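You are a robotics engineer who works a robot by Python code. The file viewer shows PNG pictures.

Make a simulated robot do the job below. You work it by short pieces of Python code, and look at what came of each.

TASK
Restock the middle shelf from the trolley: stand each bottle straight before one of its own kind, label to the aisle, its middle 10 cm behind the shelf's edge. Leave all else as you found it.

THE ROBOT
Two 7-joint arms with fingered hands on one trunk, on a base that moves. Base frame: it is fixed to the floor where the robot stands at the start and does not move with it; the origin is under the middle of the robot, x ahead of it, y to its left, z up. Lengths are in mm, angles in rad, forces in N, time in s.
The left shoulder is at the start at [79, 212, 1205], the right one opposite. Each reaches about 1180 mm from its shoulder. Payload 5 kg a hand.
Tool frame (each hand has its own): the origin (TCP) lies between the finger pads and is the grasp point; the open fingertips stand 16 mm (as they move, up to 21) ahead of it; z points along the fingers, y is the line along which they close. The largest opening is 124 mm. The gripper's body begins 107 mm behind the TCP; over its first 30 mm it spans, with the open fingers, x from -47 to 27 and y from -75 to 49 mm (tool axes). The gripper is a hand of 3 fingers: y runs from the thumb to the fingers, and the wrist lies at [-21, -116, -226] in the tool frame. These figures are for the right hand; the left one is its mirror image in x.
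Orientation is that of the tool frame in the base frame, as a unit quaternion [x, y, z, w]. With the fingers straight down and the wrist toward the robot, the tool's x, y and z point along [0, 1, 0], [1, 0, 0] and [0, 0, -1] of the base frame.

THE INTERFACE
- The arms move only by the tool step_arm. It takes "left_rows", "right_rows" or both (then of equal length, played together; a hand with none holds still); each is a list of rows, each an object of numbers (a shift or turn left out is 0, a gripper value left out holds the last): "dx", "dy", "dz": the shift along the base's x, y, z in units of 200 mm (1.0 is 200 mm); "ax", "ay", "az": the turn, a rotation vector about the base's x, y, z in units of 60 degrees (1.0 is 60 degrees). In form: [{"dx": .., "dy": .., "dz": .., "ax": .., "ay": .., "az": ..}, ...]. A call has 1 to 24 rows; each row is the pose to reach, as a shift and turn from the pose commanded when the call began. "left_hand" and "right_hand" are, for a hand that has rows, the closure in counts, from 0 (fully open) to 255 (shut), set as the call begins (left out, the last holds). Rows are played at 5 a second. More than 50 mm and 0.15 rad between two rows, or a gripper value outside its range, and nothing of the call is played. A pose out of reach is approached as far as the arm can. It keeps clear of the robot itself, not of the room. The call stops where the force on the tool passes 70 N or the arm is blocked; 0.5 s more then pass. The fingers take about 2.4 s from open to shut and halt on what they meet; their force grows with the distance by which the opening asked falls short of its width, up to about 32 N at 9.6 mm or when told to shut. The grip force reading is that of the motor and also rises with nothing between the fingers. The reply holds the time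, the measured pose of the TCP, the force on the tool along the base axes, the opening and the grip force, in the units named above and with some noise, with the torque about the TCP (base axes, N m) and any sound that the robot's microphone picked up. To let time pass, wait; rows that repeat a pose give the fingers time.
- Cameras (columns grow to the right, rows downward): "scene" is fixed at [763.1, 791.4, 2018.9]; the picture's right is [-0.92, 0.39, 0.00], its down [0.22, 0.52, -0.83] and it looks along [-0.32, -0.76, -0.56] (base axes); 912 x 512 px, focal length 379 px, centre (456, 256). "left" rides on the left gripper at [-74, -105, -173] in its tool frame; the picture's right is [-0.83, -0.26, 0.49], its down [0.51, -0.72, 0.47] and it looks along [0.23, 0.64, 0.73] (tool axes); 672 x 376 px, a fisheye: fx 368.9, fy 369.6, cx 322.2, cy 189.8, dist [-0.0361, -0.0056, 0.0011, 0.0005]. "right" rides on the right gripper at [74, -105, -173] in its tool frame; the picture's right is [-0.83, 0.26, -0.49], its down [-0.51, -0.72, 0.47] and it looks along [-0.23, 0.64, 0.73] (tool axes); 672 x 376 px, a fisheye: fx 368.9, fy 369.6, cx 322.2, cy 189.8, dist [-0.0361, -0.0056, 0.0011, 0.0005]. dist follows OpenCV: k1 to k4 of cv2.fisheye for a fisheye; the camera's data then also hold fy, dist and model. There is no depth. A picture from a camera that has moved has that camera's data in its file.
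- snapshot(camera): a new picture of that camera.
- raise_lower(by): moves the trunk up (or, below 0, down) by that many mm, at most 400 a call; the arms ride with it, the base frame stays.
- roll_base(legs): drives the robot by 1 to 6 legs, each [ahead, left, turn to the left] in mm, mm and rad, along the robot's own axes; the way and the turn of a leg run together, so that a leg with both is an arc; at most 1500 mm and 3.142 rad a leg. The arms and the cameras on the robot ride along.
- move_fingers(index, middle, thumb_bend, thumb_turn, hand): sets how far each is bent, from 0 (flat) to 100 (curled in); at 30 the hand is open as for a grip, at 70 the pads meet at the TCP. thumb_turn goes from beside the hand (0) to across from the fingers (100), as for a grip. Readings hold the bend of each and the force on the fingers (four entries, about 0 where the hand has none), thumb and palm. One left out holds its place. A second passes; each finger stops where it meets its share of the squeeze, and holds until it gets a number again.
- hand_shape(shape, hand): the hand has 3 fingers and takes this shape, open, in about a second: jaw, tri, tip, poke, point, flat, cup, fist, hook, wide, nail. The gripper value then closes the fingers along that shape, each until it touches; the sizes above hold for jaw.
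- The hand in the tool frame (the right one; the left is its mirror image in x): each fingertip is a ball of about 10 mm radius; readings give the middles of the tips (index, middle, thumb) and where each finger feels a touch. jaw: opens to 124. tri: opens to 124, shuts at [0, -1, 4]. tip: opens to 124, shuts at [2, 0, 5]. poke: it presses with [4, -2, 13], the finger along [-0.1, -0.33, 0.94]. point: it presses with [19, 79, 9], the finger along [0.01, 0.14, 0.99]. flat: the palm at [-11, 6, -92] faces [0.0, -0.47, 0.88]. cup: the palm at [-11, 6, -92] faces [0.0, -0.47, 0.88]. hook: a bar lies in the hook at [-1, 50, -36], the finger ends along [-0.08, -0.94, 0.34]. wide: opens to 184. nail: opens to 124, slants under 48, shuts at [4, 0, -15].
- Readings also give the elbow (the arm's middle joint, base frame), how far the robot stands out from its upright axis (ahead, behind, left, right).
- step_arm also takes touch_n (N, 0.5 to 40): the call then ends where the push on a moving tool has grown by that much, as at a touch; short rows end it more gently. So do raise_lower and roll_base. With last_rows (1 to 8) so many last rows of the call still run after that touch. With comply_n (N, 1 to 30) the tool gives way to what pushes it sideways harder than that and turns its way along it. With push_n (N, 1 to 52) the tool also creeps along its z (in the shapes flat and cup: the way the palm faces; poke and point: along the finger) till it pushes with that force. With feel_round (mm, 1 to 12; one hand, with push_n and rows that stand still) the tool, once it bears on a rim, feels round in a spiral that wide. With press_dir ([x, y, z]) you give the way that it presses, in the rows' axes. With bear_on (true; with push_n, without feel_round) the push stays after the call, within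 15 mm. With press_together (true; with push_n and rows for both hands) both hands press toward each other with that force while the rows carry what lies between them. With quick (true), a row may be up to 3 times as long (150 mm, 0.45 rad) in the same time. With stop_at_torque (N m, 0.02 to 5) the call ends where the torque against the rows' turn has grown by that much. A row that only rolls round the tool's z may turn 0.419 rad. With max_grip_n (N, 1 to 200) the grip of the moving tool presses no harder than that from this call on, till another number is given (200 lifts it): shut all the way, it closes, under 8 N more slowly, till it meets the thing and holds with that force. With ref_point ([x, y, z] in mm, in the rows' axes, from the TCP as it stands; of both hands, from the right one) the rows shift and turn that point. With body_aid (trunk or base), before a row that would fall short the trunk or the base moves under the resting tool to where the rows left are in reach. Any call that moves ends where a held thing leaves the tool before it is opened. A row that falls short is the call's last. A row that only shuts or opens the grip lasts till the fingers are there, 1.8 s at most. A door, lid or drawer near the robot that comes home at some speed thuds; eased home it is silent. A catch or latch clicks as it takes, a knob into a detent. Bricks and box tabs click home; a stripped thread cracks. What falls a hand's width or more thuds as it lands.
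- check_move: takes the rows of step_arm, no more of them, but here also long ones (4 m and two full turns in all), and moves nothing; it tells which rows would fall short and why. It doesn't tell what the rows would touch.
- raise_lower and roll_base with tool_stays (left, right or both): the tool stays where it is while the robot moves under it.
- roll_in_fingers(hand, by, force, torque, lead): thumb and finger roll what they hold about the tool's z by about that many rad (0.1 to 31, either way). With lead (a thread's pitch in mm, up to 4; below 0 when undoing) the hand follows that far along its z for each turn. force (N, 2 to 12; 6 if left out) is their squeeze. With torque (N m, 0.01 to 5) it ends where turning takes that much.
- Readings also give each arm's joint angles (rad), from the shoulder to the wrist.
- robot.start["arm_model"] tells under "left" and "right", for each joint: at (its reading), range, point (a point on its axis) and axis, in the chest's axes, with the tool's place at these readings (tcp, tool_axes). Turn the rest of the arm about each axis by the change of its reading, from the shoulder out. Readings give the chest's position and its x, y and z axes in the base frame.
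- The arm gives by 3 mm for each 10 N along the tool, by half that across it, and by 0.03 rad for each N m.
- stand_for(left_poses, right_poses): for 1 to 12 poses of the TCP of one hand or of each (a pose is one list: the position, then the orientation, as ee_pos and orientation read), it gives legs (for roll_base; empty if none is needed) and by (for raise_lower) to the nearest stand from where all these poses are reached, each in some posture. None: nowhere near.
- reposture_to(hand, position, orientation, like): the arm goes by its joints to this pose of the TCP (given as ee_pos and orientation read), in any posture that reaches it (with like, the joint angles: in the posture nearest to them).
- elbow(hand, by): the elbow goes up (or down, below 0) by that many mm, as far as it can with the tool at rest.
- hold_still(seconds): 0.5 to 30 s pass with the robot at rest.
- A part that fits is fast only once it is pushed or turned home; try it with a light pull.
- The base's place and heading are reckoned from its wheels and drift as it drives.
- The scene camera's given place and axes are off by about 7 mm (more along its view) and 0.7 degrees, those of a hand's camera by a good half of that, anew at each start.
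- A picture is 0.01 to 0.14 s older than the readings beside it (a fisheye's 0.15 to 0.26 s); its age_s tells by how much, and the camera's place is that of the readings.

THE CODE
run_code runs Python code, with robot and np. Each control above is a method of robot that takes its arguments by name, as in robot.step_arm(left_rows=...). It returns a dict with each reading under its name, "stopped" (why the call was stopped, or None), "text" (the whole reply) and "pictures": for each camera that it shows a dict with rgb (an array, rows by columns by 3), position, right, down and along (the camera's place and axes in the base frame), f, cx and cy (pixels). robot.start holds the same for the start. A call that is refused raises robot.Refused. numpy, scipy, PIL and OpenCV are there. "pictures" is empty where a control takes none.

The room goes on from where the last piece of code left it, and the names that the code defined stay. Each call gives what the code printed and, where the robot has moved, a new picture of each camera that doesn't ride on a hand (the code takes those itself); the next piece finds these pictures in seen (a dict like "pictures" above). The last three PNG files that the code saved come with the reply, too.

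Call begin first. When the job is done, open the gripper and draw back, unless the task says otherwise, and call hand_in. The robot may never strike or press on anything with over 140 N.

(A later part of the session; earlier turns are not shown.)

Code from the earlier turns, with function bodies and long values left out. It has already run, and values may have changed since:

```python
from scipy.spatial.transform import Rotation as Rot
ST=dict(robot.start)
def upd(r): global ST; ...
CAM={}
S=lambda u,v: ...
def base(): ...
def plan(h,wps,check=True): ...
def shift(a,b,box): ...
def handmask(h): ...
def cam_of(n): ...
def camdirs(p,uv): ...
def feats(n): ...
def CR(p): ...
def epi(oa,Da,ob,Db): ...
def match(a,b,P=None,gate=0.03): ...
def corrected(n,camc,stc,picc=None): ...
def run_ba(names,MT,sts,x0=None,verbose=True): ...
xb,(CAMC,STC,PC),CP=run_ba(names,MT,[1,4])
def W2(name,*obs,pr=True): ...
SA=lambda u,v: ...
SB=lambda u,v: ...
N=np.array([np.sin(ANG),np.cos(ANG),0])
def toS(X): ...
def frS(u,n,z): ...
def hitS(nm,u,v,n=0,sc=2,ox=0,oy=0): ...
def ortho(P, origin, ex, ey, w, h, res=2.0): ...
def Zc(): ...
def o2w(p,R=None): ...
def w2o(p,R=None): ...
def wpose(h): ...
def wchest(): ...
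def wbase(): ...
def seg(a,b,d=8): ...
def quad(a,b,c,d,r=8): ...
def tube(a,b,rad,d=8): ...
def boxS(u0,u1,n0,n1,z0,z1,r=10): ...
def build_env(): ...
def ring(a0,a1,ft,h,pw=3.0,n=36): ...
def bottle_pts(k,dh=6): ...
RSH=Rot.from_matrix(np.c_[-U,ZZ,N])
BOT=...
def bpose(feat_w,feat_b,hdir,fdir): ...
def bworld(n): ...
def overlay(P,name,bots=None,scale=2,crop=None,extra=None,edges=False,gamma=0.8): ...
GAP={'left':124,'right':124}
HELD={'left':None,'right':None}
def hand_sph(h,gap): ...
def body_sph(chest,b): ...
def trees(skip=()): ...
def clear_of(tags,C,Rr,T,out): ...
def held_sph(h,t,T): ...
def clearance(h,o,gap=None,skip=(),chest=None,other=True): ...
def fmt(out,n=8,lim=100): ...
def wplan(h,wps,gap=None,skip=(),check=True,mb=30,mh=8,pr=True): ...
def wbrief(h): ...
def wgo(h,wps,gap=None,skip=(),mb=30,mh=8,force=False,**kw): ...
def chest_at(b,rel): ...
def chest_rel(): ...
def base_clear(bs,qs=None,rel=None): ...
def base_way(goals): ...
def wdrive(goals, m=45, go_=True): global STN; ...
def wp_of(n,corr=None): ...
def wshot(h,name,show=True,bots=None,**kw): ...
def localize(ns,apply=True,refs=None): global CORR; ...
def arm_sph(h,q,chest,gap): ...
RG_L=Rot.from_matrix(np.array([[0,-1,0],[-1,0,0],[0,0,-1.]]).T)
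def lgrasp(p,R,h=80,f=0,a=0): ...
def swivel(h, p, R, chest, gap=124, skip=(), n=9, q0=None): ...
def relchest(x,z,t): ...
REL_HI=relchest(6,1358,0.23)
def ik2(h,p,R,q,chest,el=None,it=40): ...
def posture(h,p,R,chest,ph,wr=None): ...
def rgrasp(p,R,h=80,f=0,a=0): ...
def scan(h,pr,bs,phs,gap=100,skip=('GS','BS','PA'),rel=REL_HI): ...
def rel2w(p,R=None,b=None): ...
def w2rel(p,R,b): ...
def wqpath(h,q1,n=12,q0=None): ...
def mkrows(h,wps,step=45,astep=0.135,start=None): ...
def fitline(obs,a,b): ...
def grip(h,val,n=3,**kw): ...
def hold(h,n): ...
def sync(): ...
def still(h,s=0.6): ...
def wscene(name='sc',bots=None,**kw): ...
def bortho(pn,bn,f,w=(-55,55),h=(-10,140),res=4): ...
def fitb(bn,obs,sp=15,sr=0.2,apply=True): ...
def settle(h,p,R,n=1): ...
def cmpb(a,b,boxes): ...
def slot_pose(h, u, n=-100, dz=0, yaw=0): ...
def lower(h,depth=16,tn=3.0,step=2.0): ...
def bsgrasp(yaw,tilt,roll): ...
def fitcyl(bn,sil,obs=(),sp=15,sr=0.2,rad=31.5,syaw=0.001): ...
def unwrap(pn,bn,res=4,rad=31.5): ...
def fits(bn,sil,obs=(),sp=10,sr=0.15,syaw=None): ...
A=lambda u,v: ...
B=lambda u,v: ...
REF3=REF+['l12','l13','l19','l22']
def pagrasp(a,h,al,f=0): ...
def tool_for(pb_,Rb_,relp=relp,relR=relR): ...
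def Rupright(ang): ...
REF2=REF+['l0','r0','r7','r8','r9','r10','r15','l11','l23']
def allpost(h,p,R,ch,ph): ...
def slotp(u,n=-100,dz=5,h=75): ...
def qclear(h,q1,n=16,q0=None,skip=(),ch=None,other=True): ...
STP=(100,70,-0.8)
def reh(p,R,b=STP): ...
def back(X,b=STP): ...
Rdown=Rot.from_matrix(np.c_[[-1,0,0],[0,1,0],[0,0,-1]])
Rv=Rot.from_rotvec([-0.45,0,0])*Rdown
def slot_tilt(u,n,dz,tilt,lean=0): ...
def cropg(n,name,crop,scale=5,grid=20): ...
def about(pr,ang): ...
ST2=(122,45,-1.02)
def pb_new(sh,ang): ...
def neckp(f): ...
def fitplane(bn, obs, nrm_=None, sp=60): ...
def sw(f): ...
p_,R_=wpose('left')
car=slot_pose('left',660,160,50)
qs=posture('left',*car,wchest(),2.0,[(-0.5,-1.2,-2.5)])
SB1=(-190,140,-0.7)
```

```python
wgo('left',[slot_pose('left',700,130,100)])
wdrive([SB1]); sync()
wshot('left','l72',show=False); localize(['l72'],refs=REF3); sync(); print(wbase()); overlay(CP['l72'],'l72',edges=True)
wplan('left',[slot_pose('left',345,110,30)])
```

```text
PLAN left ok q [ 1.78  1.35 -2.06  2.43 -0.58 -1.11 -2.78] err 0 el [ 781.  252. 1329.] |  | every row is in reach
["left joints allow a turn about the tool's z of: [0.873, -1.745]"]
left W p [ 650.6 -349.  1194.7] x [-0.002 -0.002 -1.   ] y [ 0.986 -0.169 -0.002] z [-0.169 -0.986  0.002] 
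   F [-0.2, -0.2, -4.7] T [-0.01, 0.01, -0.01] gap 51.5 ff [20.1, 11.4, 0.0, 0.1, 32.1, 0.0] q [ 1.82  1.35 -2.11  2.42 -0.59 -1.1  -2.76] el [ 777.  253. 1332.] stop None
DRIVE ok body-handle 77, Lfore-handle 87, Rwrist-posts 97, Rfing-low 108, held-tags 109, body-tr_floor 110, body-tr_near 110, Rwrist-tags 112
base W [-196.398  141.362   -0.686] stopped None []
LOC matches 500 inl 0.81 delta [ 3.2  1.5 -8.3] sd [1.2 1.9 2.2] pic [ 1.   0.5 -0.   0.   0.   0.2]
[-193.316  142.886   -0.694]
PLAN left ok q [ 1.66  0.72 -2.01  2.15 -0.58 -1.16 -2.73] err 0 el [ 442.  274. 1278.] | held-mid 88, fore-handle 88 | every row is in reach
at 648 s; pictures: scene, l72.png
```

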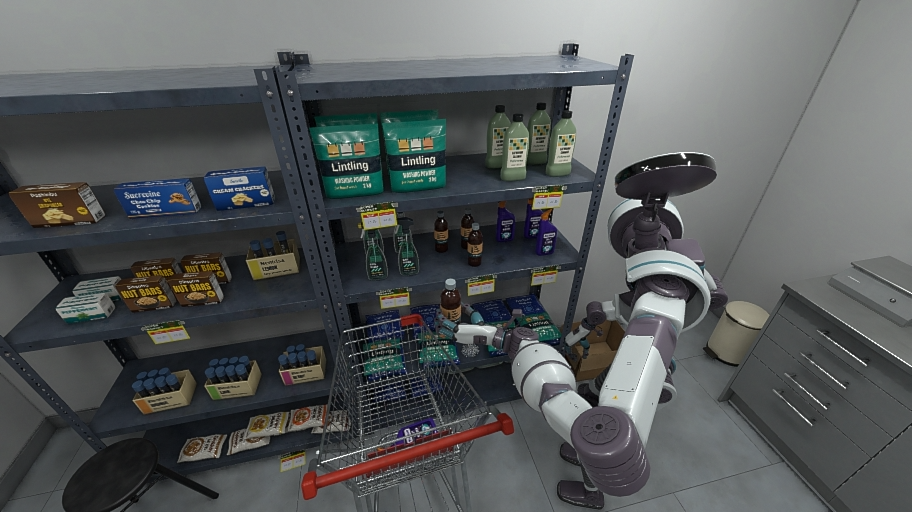

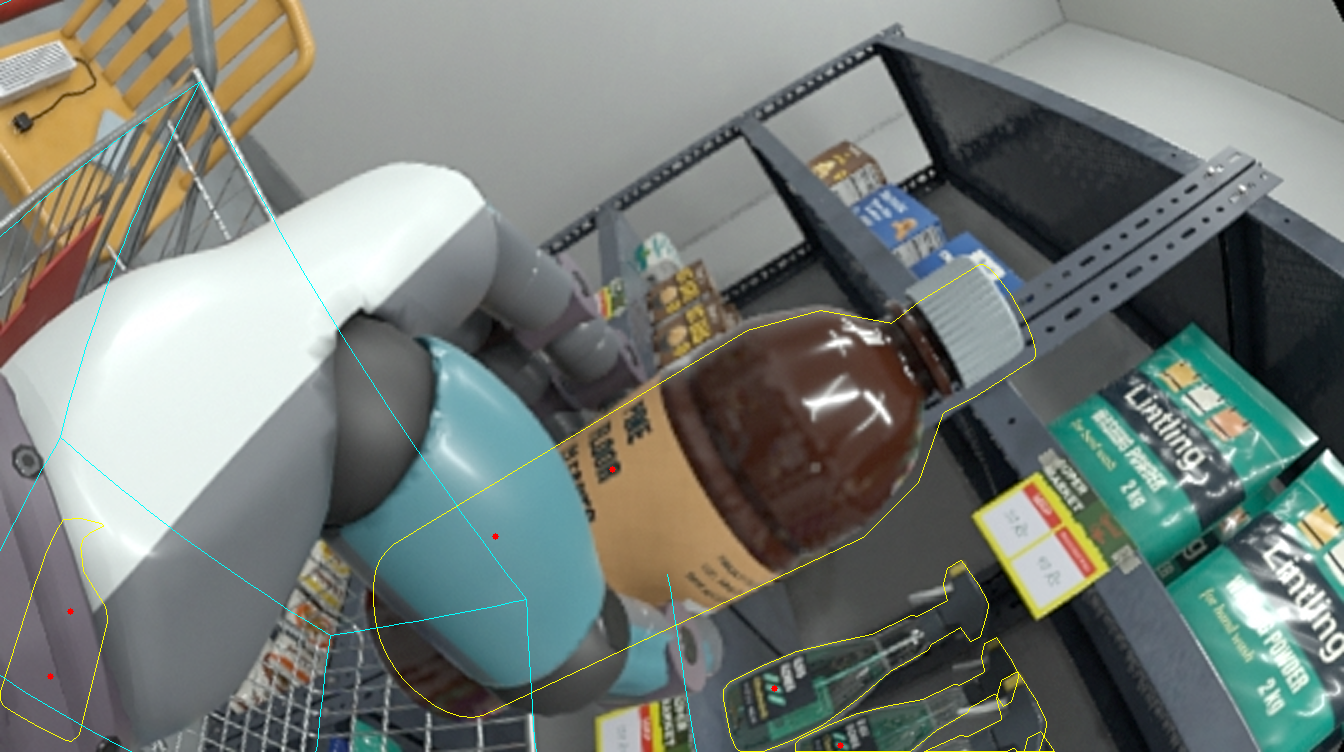

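```python
def nomcam(h,n):
    # the picture with the camera placed exactly by the tool pose now read
    t,T=wpose(h); P=dict(CP[n]); M=(T*CAM[h][1]).as_matrix(); P['position']=t+T.apply(CAM[h][0]); P['right'],P['down'],P['along']=M[:,0],M[:,1],M[:,2]; CP['nom']=P; return P
print(CP['l72']['position'],CP['l72']['along'],CP['l72']['right']); P_=nomcam('left','l72'); print(P_['position'],P_['along'],P_['right'])
sync()
fits('BL',[('nom',*uv) for uv in [(1003,292),(925,270),(1000,368),(770,313),(850,540),(640,388),(590,420),(760,588),(720,608),(365,600),(400,690)]],[('nom','floor',601,455),('nom','pine',636,423),('nom','cap',966,317)],sp=3,sr=0.04,syaw=0.1)
hold('left','BL'); print(HELD['left'][1],(HELD['left'][2]*RG_L).as_rotvec())
overlay(CP['nom'],'a',bots=['BL'])
wgo('left',[slot_pose('left',345,110,30)]); still('left')
wshot('left','l73',show=False); localize(['l72','l73'],refs=REF3); sync(); overlay(CP['l73'],'l73',edges=True)
wplan('left',[slot_pose('left',345,90,20),slot_pose('left',345,-100,14)])
```

```text
[ 307.559  101.128 1266.447] [ 0.744 -0.626 -0.233] [-0.182 -0.526  0.83 ]
[ 306.142  100.847 1268.587] [ 0.749 -0.621 -0.229] [-0.181 -0.525  0.831]
fit BL shift [2.3 0.7 4.9] rot deg [ 3.  -1.5  0.9] sd [0.4 0.3 0.5] [0.4 1.1 0.3] res [ 1.2 -2.5 -2.  -0.7 -0.2  0.1 -0.7 -1.1 -0.9 -0.8  0.7 -0.1 -0.4 -0.8  0.6 -0.1  0.3]
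   base [ 433.8  -55.5 1110.9] up [0.005 0.057 0.998] label [-0.133  0.99  -0.056]
[84.346 -4.219  1.256] [ 0.028 -0.052 -0.015]
PLAN left ok q [ 1.69  0.7  -2.03  2.15 -0.51 -1.19 -2.79] err 0 el [ 443.  264. 1290.] | held-mid 88, fore-handle 91 | every row is in reach
["left joints allow a turn about the tool's z of: [0.873, -1.745]"]
left W p [ 297.5 -314.1 1124.3] x [ 0.019  0.049 -0.999] y [ 0.99  -0.14   0.012] z [-0.139 -0.989 -0.051] 
   F [0.2, -0.1, -5.3] T [-0.01, -0.03, -0.02] gap 51.3 ff [19.7, 11.0, 0.1, 0.0, 31.7, 0.1] q [ 1.7   0.7  -2.04  2.15 -0.5  -1.2  -2.78] el [ 443.  260. 1292.] stop None
left mean F [-0.2, 0.3, -5.5] T [0.02, -0.05, -0.04] gap 51.3 ff [19.7, 11.0, 0.0, 0.0, 31.7, 0.1]
LOC matches 986 inl 0.83 delta [-0.2 -4.8  3.9] sd [0.8 1.1 1.5] pic [ 0.6  1.  -2.4 -0.2  0.8  0.5  1.7  1.4  1.9  0.2 -0.8  0.1]
PLAN left ok q [ 1.73  0.26 -2.02  1.72 -0.33 -1.17 -2.7 ] err 0 el [ 387.   58. 1296.] | held-mid 15, thumb-BS 40, held-tags 47, palm-mid 62, held-BS 63, fing-GS 68, fing-mid 74, palm-tags 79 | every row is in reach
at 651 s; pictures: scene, a.png, l73.png
```

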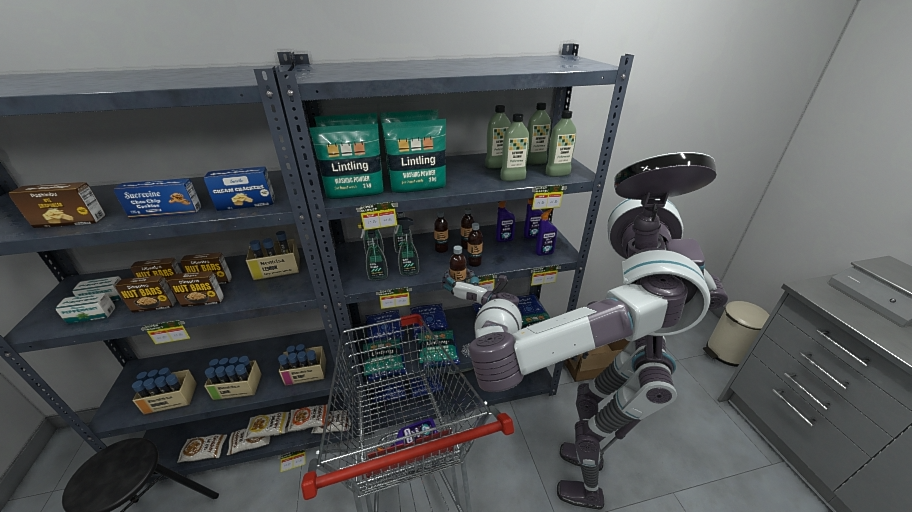

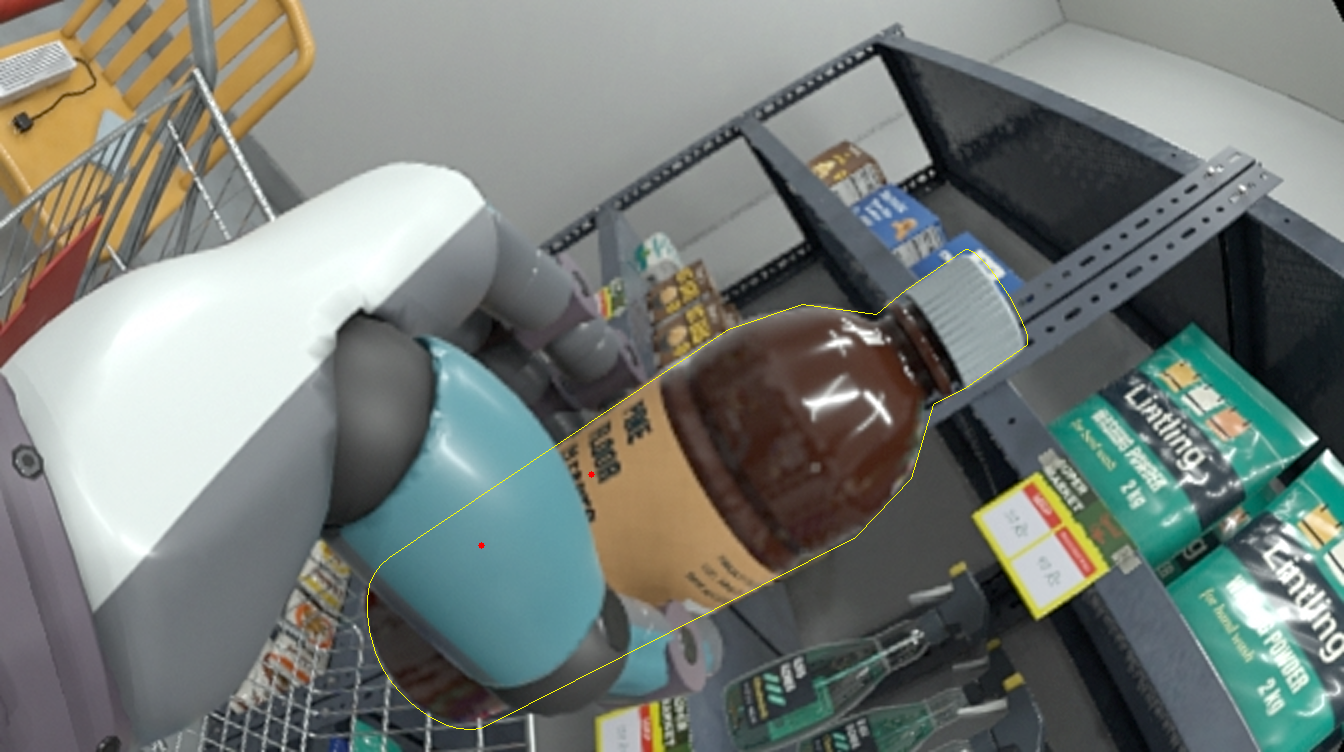

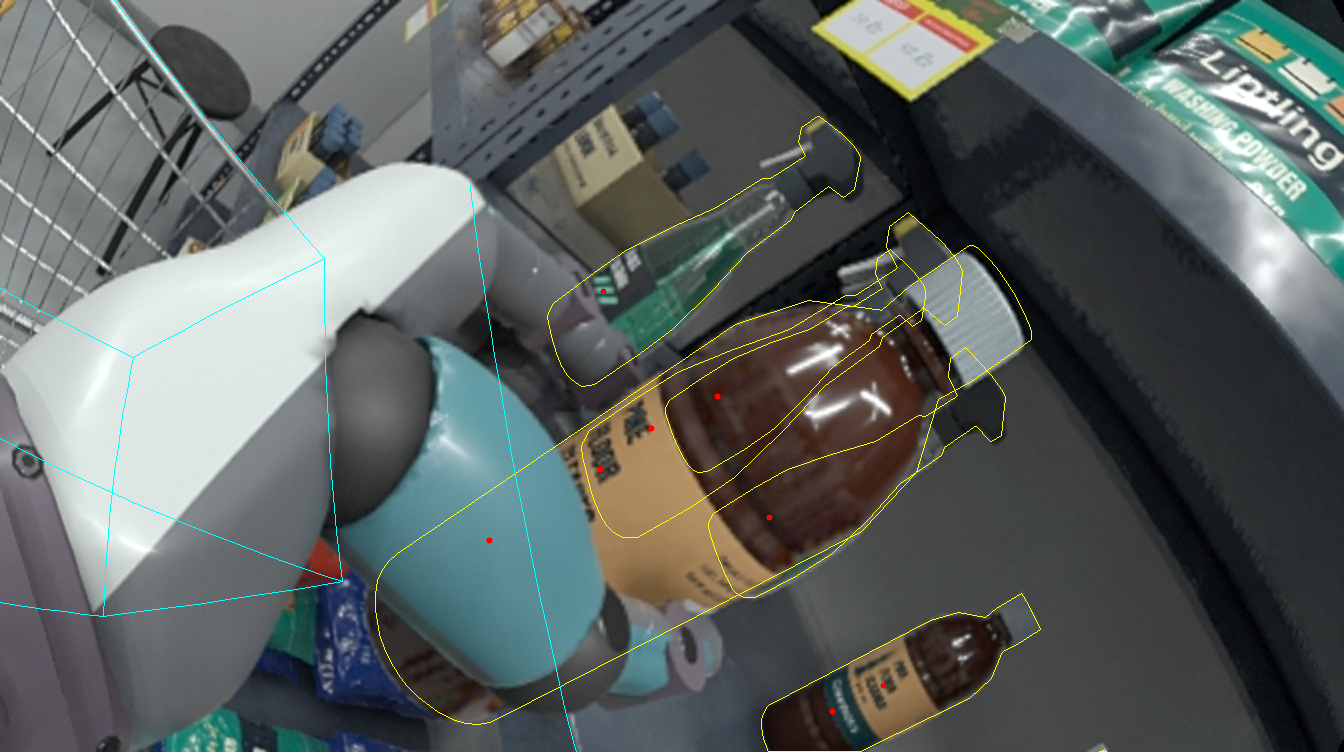

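```python
nme,ph_,Rh_=HELD['left']
Rm=Rot.from_rotvec([0.03,-0.03,-0.004])*RG_L.inv(); pm=np.array([0,-0.5,-1.5])-Rm.apply([0,85,0])
HELD['left']=(nme,pm,Rm); print(pm,(Rm*RG_L).as_rotvec())
wgo('left',[slot_pose('left',345,90,20),slot_pose('left',345,-100,14)],step=30,touch_n=5); still('left'); sync(); print(toS(BOT['BL'][1]))
wshot('left','l74',edges=True); wscene('sc',scale=5,crop=(380,190,540,310))
```

```text
[84.961 -0.878  1.044] [ 0.03  -0.03  -0.004]
PLAN left ok q [ 1.71  0.27 -2.01  1.72 -0.35 -1.18 -2.69] err 0 el [ 387.   60. 1289.] | held-mid 15, thumb-BS 38, held-tags 47, palm-mid 60, held-BS 63, fing-GS 71, fing-mid 72, palm-tags 77 | every row is in reach
["left joints allow a turn about the tool's z of: [1.222, -6.283]"]
left W p [ 261.3 -516.8 1108.8] x [ 0.006  0.028 -1.   ] y [ 0.99  -0.138  0.002] z [-0.138 -0.99  -0.028] 
   F [0.0, 0.5, -4.9] T [0.01, -0.03, 0.02] gap 51.3 ff [18.7, 11.5, 0.0, 0.1, 31.3, 0.0] q [ 1.64  0.3  -1.92  1.72 -0.38 -1.15 -2.77] el [ 390.   74. 1259.] stop None
left mean F [-0.4, -0.1, -5.3] T [-0.01, 0.0, 0.04] gap 51.3 ff [18.6, 11.6, 0.0, 0.1, 31.2, 0.1]
[ 343.919  -97.935 1023.842]
at 661 s; pictures: scene, l74.png, sc.png
```

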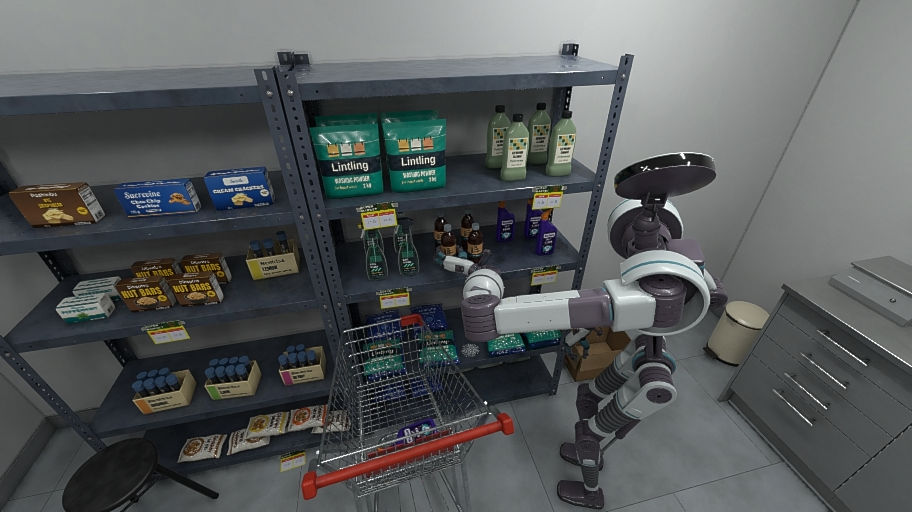

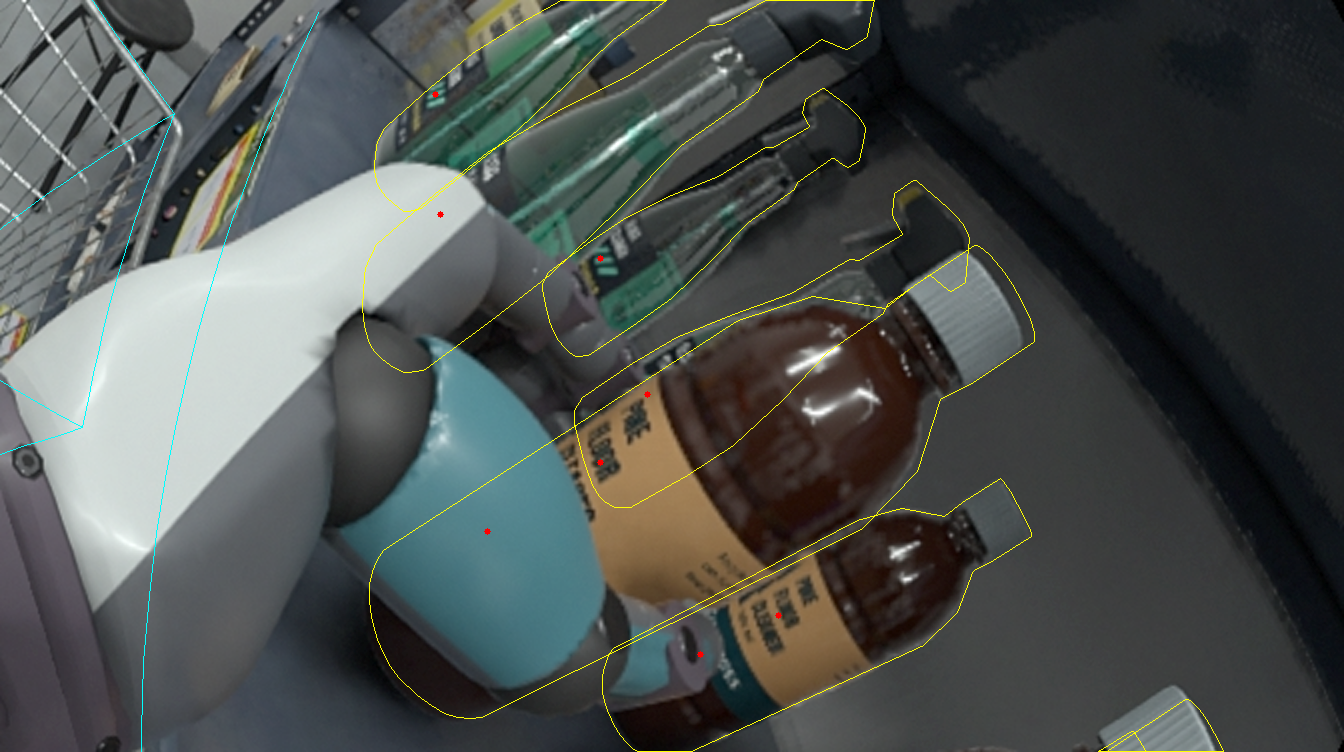

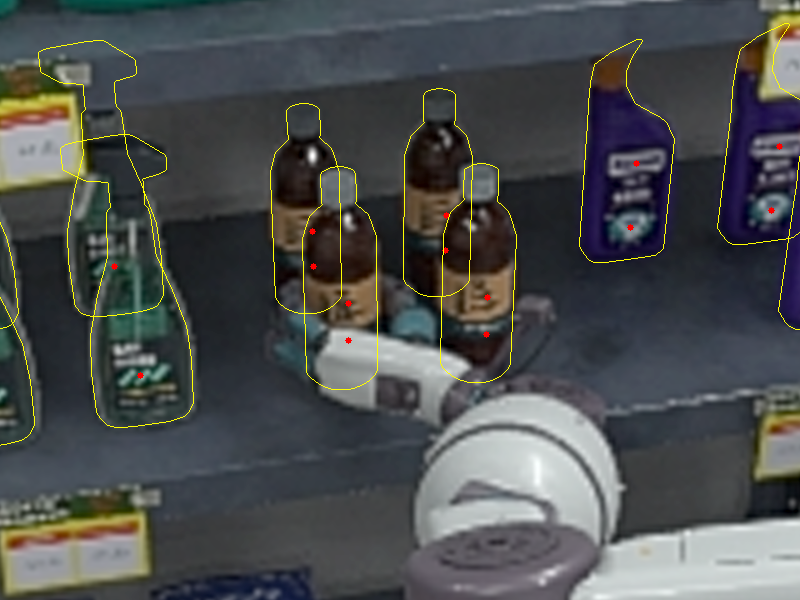

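```python
wgo('left',[slot_pose('left',345,-100,7)],step=10,mh=4)
lower('left',20)
```

```text
PLAN left ok q [ 1.65  0.29 -1.95  1.71 -0.39 -1.16 -2.75] err 0 el [ 387.   71. 1261.] | held-mid 8, thumb-BS 38, palm-mid 53, held-BS 63, fing-mid 65, fing-GS 70, palm-tags 70, thumb-mid 72 | every row is in reach
["left joints allow a turn about the tool's z of: [1.222, -6.283]"]
left W p [ 262.2 -520.3 1101.3] x [ 0.015  0.023 -1.   ] y [ 0.989 -0.146  0.012] z [-0.146 -0.989 -0.025] 
   F [-0.3, -0.2, -5.3] T [0.01, -0.01, -0.02] gap 51.3 ff [18.7, 11.4, 0.1, 0.0, 31.3, 0.0] q [ 1.63  0.29 -1.93  1.71 -0.4  -1.14 -2.76] el [ 387.   72. 1256.] stop None
stop stopped in row 6 (left hand): the force on the tool changed by as much as was asked; the commanded pose now lies on the row's line, as far along as the tool got base [ 347.8 -100.9 1010. ] up [-0.008  0.005  1.   ]
left mean F [-0.8, -0.3, -3.5] T [0.01, -0.05, -0.01] gap 51.3 ff [18.8, 11.5, 0.0, 0.0, 31.3, 0.0]
[0.51, 0.5, -3.01]
at 664 s; pictures: scene
```

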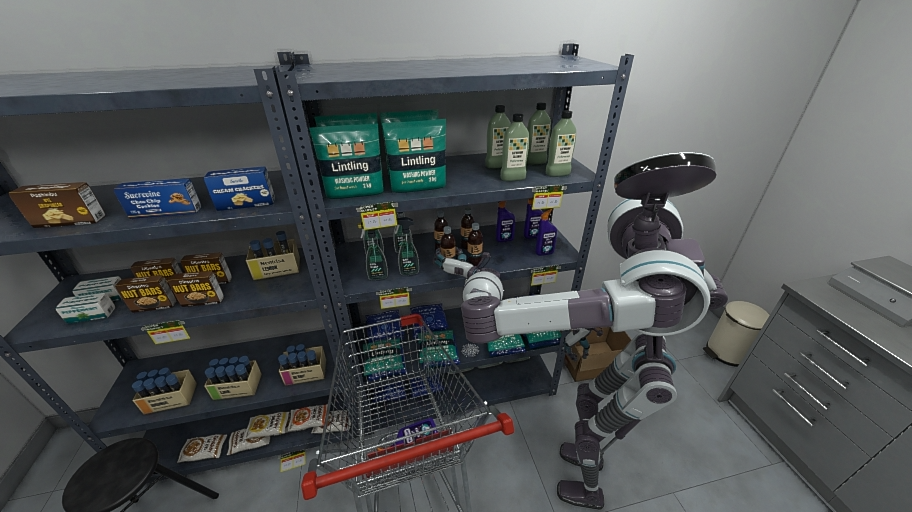

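```python
upd(robot.step_arm(left_rows=[dict(dz=-1/200)]*2)); still('left'); sync(); print(toS(BOT['BL'][1]))
if ST['left_mean force'][2]<-1.2: upd(robot.step_arm(left_rows=[dict(dz=-0.7/200)]*2)); still('left'); sync()
grip('left',120,4); HELD['left']=None; BOT['BL']=('B',frS(346.5,-100.5,1009),RSH)
grip('left',70,4)
wshot('left','l75',edges=True)
p,R=wpose('left'); wplan('left',[(p+N*90,R),(p+N*220+[0,0,60],R)])
```

```text
left mean F [0.3, 0.8, -0.8] T [-0.06, -0.13, 0.04] gap 51.3 ff [18.5, 11.9, 0.0, 0.1, 31.3, 0.0]
[ 346.691 -101.424 1009.338]
left gap 66.6 gf 0.1 ff [0.0, 0.1, 0.0, 0.0, 0.0, 0.1] F [0.6, 0.3, -0.2] T [0.0, -0.02, 0.0] tips [[-7.8, 41.8, 5.0], [16.1, 42.6, 5.4], [-0.3, -44.3, 3.8]] stop None
left gap 89.1 gf 0.0 ff [0.0, 0.0, 0.0, 0.1, 0.0, 0.0] F [0.1, -0.8, 0.0] T [-0.01, 0.01, 0.01] tips [[-7.6, 54.0, 5.0], [16.3, 53.4, 5.1], [-0.2, -55.3, 4.0]] stop None
PLAN left ok q [ 1.81  0.71 -2.12  2.21 -0.5  -1.22 -2.71] err 0 el [ 446.  263. 1333.] | fing-BL 14, thumb-BL 15, thumb-BS 33, palm-mid 54, fing-mid 59, thumb-mid 68, fing-GS 68, palm-BL 75 | every row is in reach
at 669 s; pictures: scene, l75.png
```

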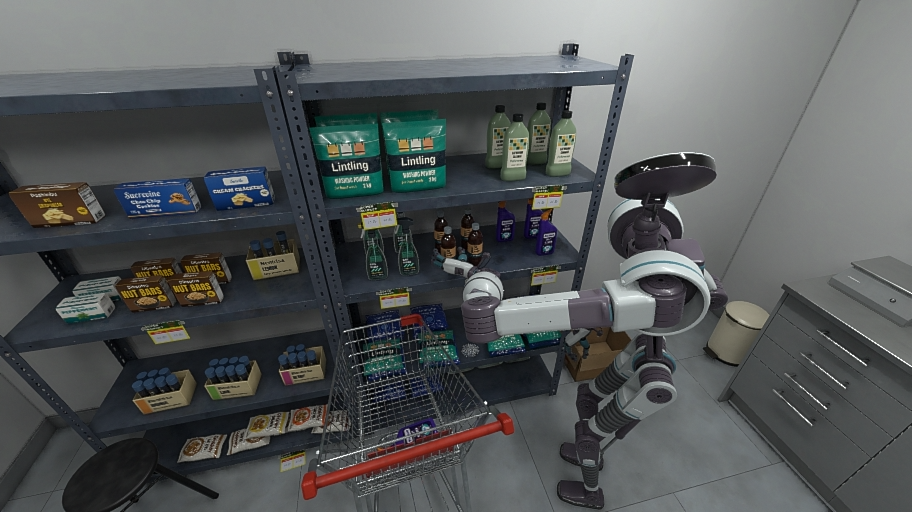

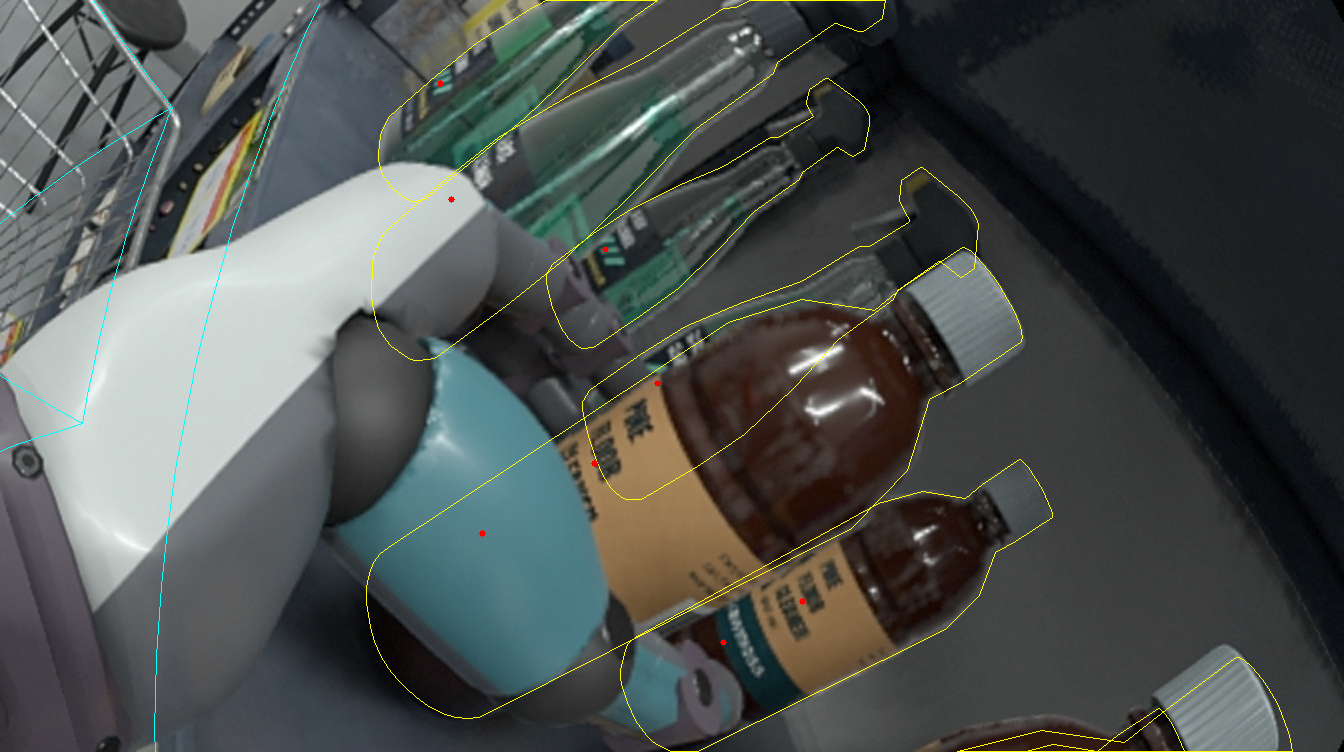

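```python
p,R=wpose('left'); wgo('left',[(p+N*75,R)],step=15,touch_n=4)
p,R=wpose('left'); wgo('left',[(p+N*170+[0,0,70],R)]); still('left'); wshot('left','l76',edges=True); wscene('sc',scale=5,crop=(380,190,540,310))
k,pP,RP=BOT['PB']; gP=lgrasp(pP,RP,75,2)
for b in [STP,(110,50,-0.95),ST2]:
    ch=chest_at(b,REL_HI)
    for ph in (2.0,2.15):
        q=posture('left',*gP,ch,ph,[(1.4,-1.3,-2.8)])
        if q: print(b,ph,q[0].round(2),fmt(clearance('left',[(q[0],)],104,('PB',),ch),7,100))
QC=np.array([1.95,1.15,-2.15,2.3,-0.3,-1.15,-2.6])
print(fmt(base_clear(base_way([(110,50,-0.95)]),{'left':QC}),8,140)); wplan('left',wqpath('left',QC,6))
```

```text
PLAN left ok q [ 1.67  0.41 -2.02  1.87 -0.46 -1.2  -2.7 ] err 0 el [ 413.  125. 1274.] | fing-BL 13, thumb-BL 14, thumb-BS 33, palm-mid 53, fing-mid 59, fing-GS 67, thumb-mid 67, palm-BL 71 | every row is in reach
["left joints allow a turn about the tool's z of: [1.047, -6.283]"]
left W p [ 276.7 -445.  1095.6] x [ 0.013  0.028 -1.   ] y [ 0.989 -0.147  0.008] z [-0.147 -0.989 -0.03 ] 
   F [-0.4, 0.6, 0.1] T [0.01, 0.03, 0.01] gap 89.1 ff [0.1, 0.0, 0.0, 0.0, 0.0, 0.1] q [ 1.63  0.43 -1.96  1.87 -0.46 -1.18 -2.76] el [ 413.  140. 1257.] stop None
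PLAN left ok q [ 1.82  0.78 -2.1   2.26 -0.5  -1.19 -2.74] err 0 el [ 447.  299. 1334.] | thumb-BL 62, fing-BL 66, fing-mid 70, thumb-BS 76, thumb-mid 85, thumb-tags 95 | every row is in reach
["left joints allow a turn about the tool's z of: [0.873, -1.92]"]
left W p [ 301.2 -278.4 1167. ] x [ 0.009  0.033 -0.999] y [ 0.99  -0.143  0.004] z [-0.143 -0.989 -0.033] 
   F [0.1, -0.3, 1.1] T [-0.01, 0.02, 0.02] gap 89.2 ff [0.1, 0.0, 0.0, 0.0, 0.1, 0.0] q [ 1.74  0.8  -2.02  2.27 -0.49 -1.18 -2.8 ] el [ 443.  309. 1313.] stop None
left mean F [-0.3, 0.1, 0.1] T [0.02, 0.02, -0.02] gap 89.2 ff [0.1, 0.0, 0.0, 0.0, 0.0, 0.0]
(100, 70, -0.8) 2.0 [ 1.34  0.64 -2.17  1.63  1.26 -1.27 -2.75] thumb-tr_floor 21, fing-tr_floor 28, elbow-handle 39, fing-tr_back 42, wrist-tr_near 62, fore-tr_back 69, fing-seat 74
(100, 70, -0.8) 2.15 [ 1.44  0.58 -2.33  1.63  1.35 -1.16 -2.72] thumb-tr_floor 21, fing-tr_floor 28, fing-tr_back 42, wrist-tr_near 62, fing-seat 74, elbow-handle 83, palm-seat 84
(110, 50, -0.95) 2.0 [ 1.23  0.84 -2.07  1.73  1.18 -1.27 -2.68] thumb-tr_floor 21, fing-tr_floor 28, fing-tr_back 42, elbow-handle 44, wrist-tr_near 63, fore-tr_back 73, fing-seat 74
(110, 50, -0.95) 2.15 [ 1.36  0.78 -2.27  1.73  1.25 -1.16 -2.64] thumb-tr_floor 21, fing-tr_floor 28, fing-tr_back 42, wrist-tr_near 63, fing-seat 74, palm-seat 84, fore-tr_near 84
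(122, 45, -1.02) 2.0 [ 1.16  0.91 -2.02  1.78  1.14 -1.27 -2.63] thumb-tr_floor 21, fing-tr_floor 28, fing-tr_back 42, elbow-handle 48, wrist-tr_near 64, fing-seat 74, fore-tr_back 76
(122, 45, -1.02) 2.15 [ 1.31  0.85 -2.23  1.78  1.21 -1.16 -2.58] thumb-tr_floor 21, fing-tr_floor 28, fing-tr_back 42, wrist-tr_near 64, fing-seat 74, palm-seat 84, fore-tr_near 84
body-handle 86, Rwrist-posts 97, Lfing-posts 100, Rwrist-tags 110, Rfing-low 112, Rfore-posts 119, Lfore-handle 120, Rpalm-posts 121
PLAN left ok q [ 1.83  1.18 -2.01  2.3  -0.3  -1.13 -2.66] err 0 el [ 406.  480. 1339.] |  | every row is in reach
at 676 s; pictures: scene, l76.png, sc.png
```

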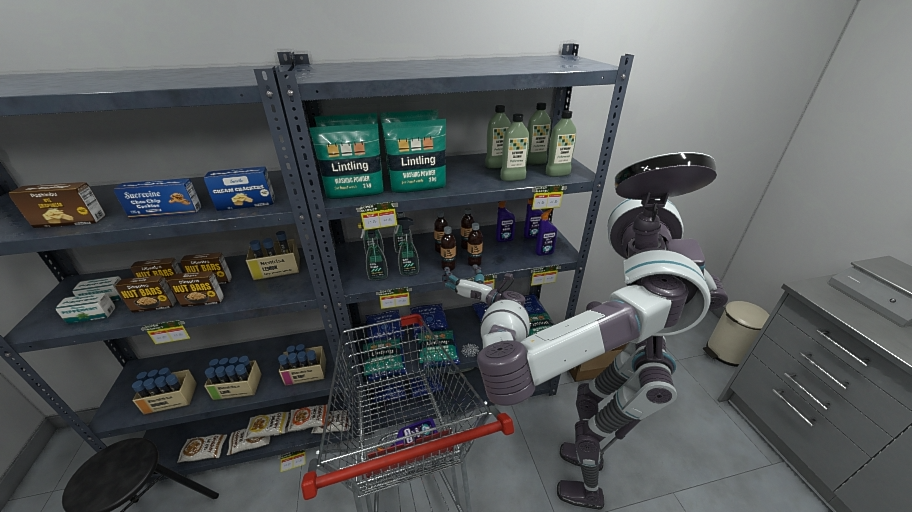

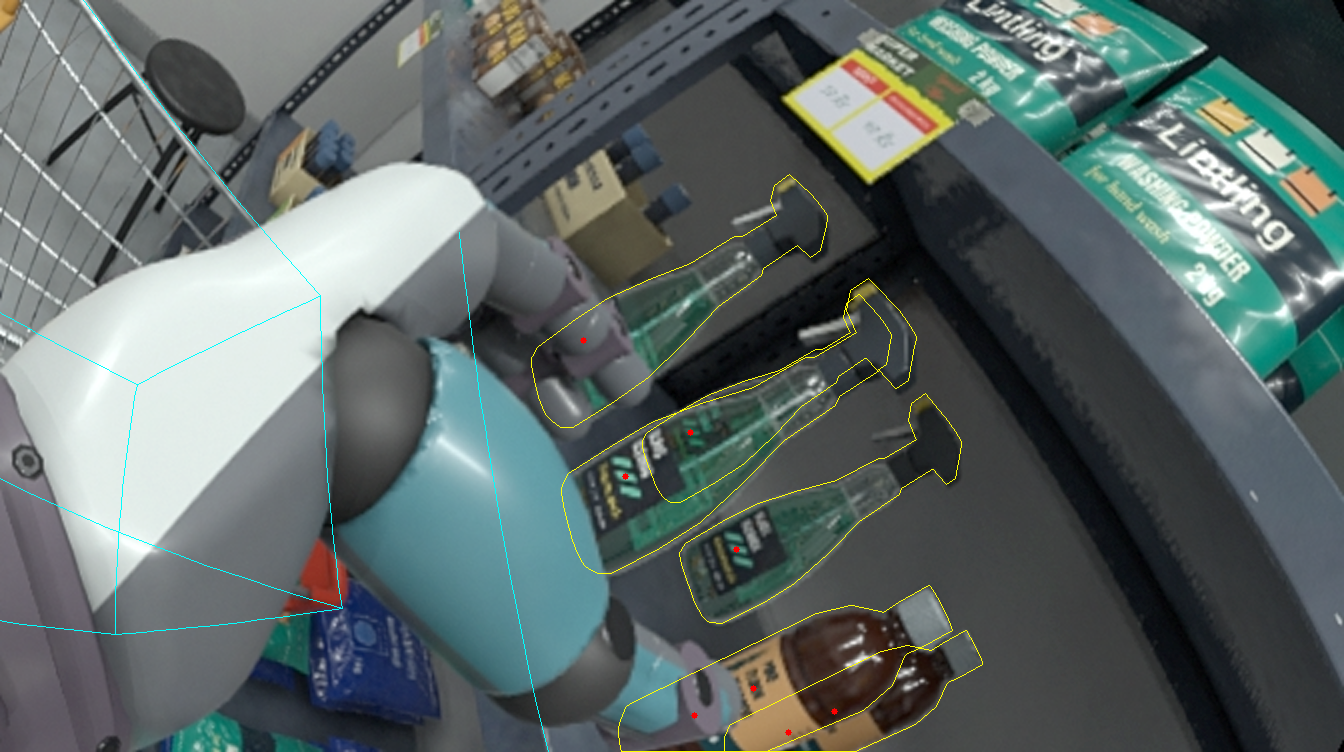

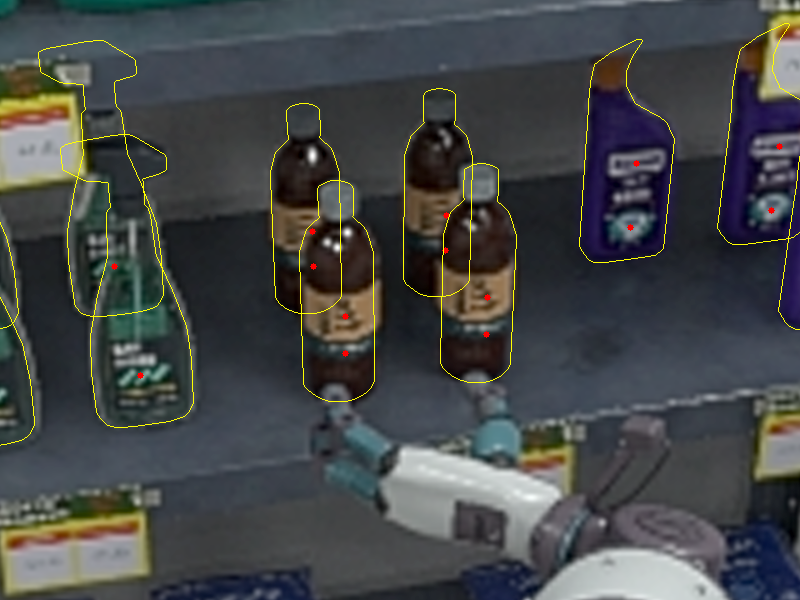

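```python
wgo('left',wqpath('left',QC,6))
wdrive([(108,52,-0.95)])
wshot('left','l77',show=False); localize(['l77'],refs=sorted(set(REF2+REF3))); print(wbase())
hv0=(np.array([600,-190,980.]),Rv); q_0=posture('left',*hv0,wchest(),2.0,[(1.0,-1.2,-2.7)])[0]
wgo('left',wqpath('left',q_0,8))
wgo('left',[(np.array([560,-150,820.]),Rv)]); still('left'); wshot('left','l78',show=False)
localize(['l78'],refs=REF2+['l46','l47','l48','l49','l59','l61','l65','l66']); print(wbase()); overlay(CP['l78'],'l78',bots=['PB'],edges=True)
```

```text
PLAN left ok q [ 1.83  1.18 -2.01  2.3  -0.3  -1.13 -2.66] err 0 el [ 406.  480. 1339.] |  | every row is in reach
["left joints allow a turn about the tool's z of: [1.047, -1.745]"]
left W p [ 488.1 -120.7 1188.5] x [-0.204 -0.065 -0.977] y [ 0.954  0.212 -0.214] z [ 0.221 -0.975  0.019] 
   F [0.2, 0.1, 0.4] T [0.02, 0.02, 0.03] gap 89.2 ff [0.0, 0.1, 0.1, 0.0, 0.0, 0.0] q [ 1.8   1.19 -1.98  2.3  -0.31 -1.12 -2.67] el [ 402.  486. 1332.] stop None
DRIVE ok body-handle 88, Rwrist-posts 96, Lfing-posts 102, Lfore-handle 106, Rwrist-tags 111, Rfing-low 114, Rfore-posts 118, Rpalm-posts 120
base W [107.46   48.3    -0.962] stopped None []
LOC matches 346 inl 0.79 delta [-3.5  3.1  4.1] sd [1.3 2.  2.3] pic [ 3.8  0.8  0.  -0.   0.   1.2]
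[104.015  51.414  -0.958]
PLAN left ok q [ 1.79  1.1  -1.83  2.25  1.48 -1.53 -2.6 ] err 0 el [ 776.  187. 1333.] |  | every row is in reach
["left joints allow a turn about the tool's z of: [1.047, -2.618]"]
left W p [ 599.1 -190.4  978.8] x [-1.     0.003  0.001] y [ 0.002  0.902 -0.431] z [-0.002 -0.431 -0.902] 
   F [-0.2, -0.2, -0.7] T [0.0, 0.03, 0.01] gap 89.2 ff [0.1, 0.0, 0.0, 0.0, 0.1, 0.0] q [ 1.86  1.09 -1.92  2.25  1.5  -1.49 -2.6 ] el [ 774.  182. 1347.] stop None
PLAN left ok q [ 1.55  1.04 -1.98  2.21  1.18 -1.32 -2.49] err 0 el [ 771.  169. 1265.] | palm-tr_near 93, fing-tr_near 100 | every row is in reach
["left joints allow a turn about the tool's z of: [1.396, -2.443]"]
left W p [ 560.5 -153.5  818.7] x [-1.    -0.009  0.002] y [-0.009  0.899 -0.439] z [ 0.002 -0.439 -0.899] 
   F [-0.2, 1.0, -0.1] T [0.01, 0.03, 0.01] gap 89.2 ff [0.0, 0.1, 0.0, 0.0, 0.1, 0.0] q [ 1.6   1.02 -2.05  2.2   1.19 -1.28 -2.47] el [ 770.  158. 1280.] stop None
left mean F [0.0, 0.0, -0.2] T [0.01, 0.03, 0.01] gap 89.2 ff [0.1, 0.0, 0.0, 0.0, 0.0, 0.0]
LOC matches 1108 inl 0.59 delta [2.3 2.8 1.5] sd [1.1 1.5 2. ] pic [-2.3  2.5  0.   0.   0.  -0.3]
[106.183  54.178  -0.957]
at 687 s; pictures: scene, l78.png
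```

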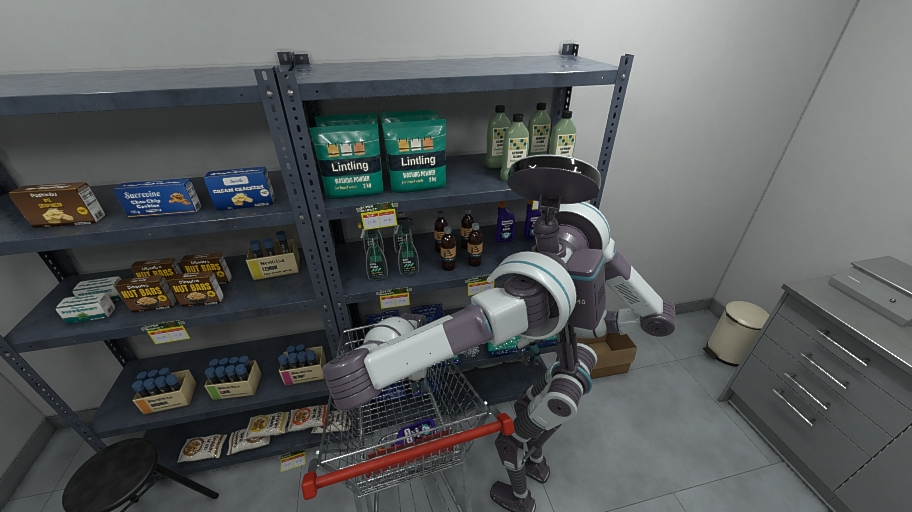

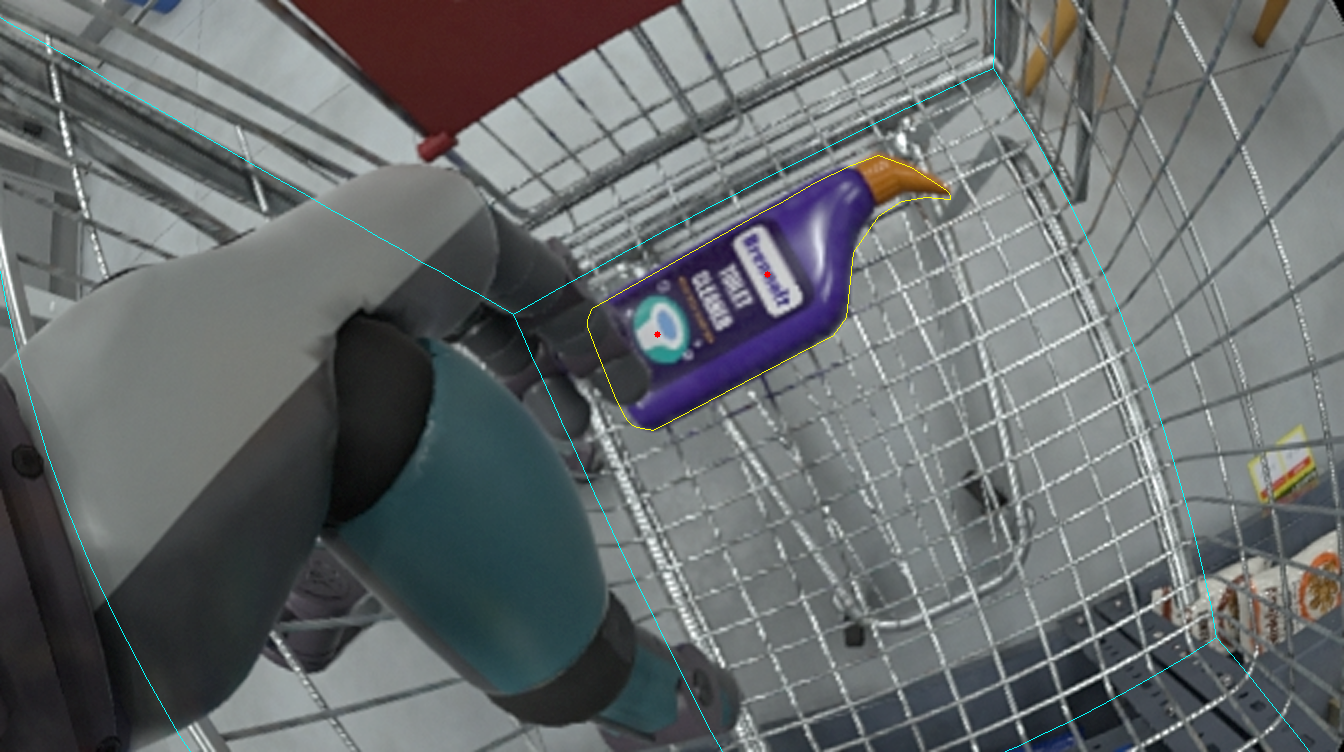

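```python
k,pP,RP=BOT['PB']; gP=lgrasp(pP,RP,76,1)
grip('left',30,4)
wgo('left',[(gP[0]+[0,-40,150],gP[1])])
r=upd(robot.elbow(hand='left',by=35)); wbrief('left')
wgo('left',[(gP[0]-gP[1].apply([0,0,60]),gP[1])],step=25); still('left'); wshot('left','l79',bots=['PB'],edges=True)
wplan('left',[gP])
```

```text
left gap 108.7 gf 0.1 ff [0.1, 0.1, 0.0, 0.0, 0.0, 0.1] F [-0.3, 0.0, -0.3] T [0.0, 0.0, 0.02] tips [[-8.4, 64.3, 4.5], [16.6, 64.1, 4.9], [-0.4, -64.6, 4.4]] stop None
PLAN left ok q [ 1.49  0.93 -2.07  2.    1.32 -1.46 -2.62] err 0 el [ 766.  128. 1234.] | elbow-handle 100 | every row is in reach
["left joints allow a turn about the tool's z of: [1.047, -2.618]"]
left W p [590.5 -83.  744.1] x [-0.999  0.051  0.002] y [ 0.05   0.993 -0.11 ] z [-0.007 -0.11  -0.994] 
   F [-0.3, 0.0, -0.5] T [-0.01, 0.02, 0.0] gap 108.7 ff [0.1, 0.1, 0.0, 0.0, 0.0, 0.0] q [ 1.54  0.92 -2.14  2.    1.33 -1.42 -2.62] el [ 768.  119. 1249.] stop None
left W p [588.8 -83.3 744.7] x [-0.999  0.049 -0.   ] y [ 0.048  0.993 -0.11 ] z [-0.005 -0.11  -0.994] 
   F [0.3, 0.5, -0.2] T [0.0, 0.02, -0.01] gap 108.7 ff [0.0, 0.0, 0.0, 0.0, 0.0, 0.0] q [ 1.68  0.84 -2.33  2.    1.39 -1.3  -2.59] el [ 770.   81. 1278.] stop None
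PLAN left ok q [ 1.46  0.87 -2.25  1.89  1.25 -1.25 -2.61] err 0 el [ 757.  109. 1212.] | fing-PB 39, thumb-PB 40, fing-seat 48, fing-tr_back 48, wrist-tr_near 72, thumb-tr_floor 79, fing-tr_floor 87, palm-seat 90 | every row is in reach
["left joints allow a turn about the tool's z of: [1.047, -4.363]"]
left W p [590.1 -38.6 653.5] x [-0.999  0.049 -0.   ] y [ 0.048  0.993 -0.106] z [-0.005 -0.106 -0.994] 
   F [-1.4, -0.8, 1.1] T [0.0, 0.0, -0.01] gap 108.7 ff [0.0, 0.1, 0.0, 0.0, 0.0, 0.1] q [ 1.4   0.89 -2.18  1.89  1.22 -1.29 -2.62] el [ 754.  122. 1198.] stop None
left mean F [0.4, 0.3, 0.4] T [-0.01, -0.02, -0.02] gap 108.7 ff [0.0, 0.0, 0.0, 0.1, 0.1, 0.1]
PLAN left ok q [ 1.28  0.83 -2.13  1.74  1.2  -1.25 -2.66] err 0 el [ 737.  109. 1158.] | thumb-PB 13, fing-PB 13, thumb-tr_floor 20, fing-tr_floor 27, fing-tr_back 41, fing-seat 51, elbow-handle 54, wrist-tr_near 64 | every row is in reach
at 693 s; pictures: scene, l79.png
```

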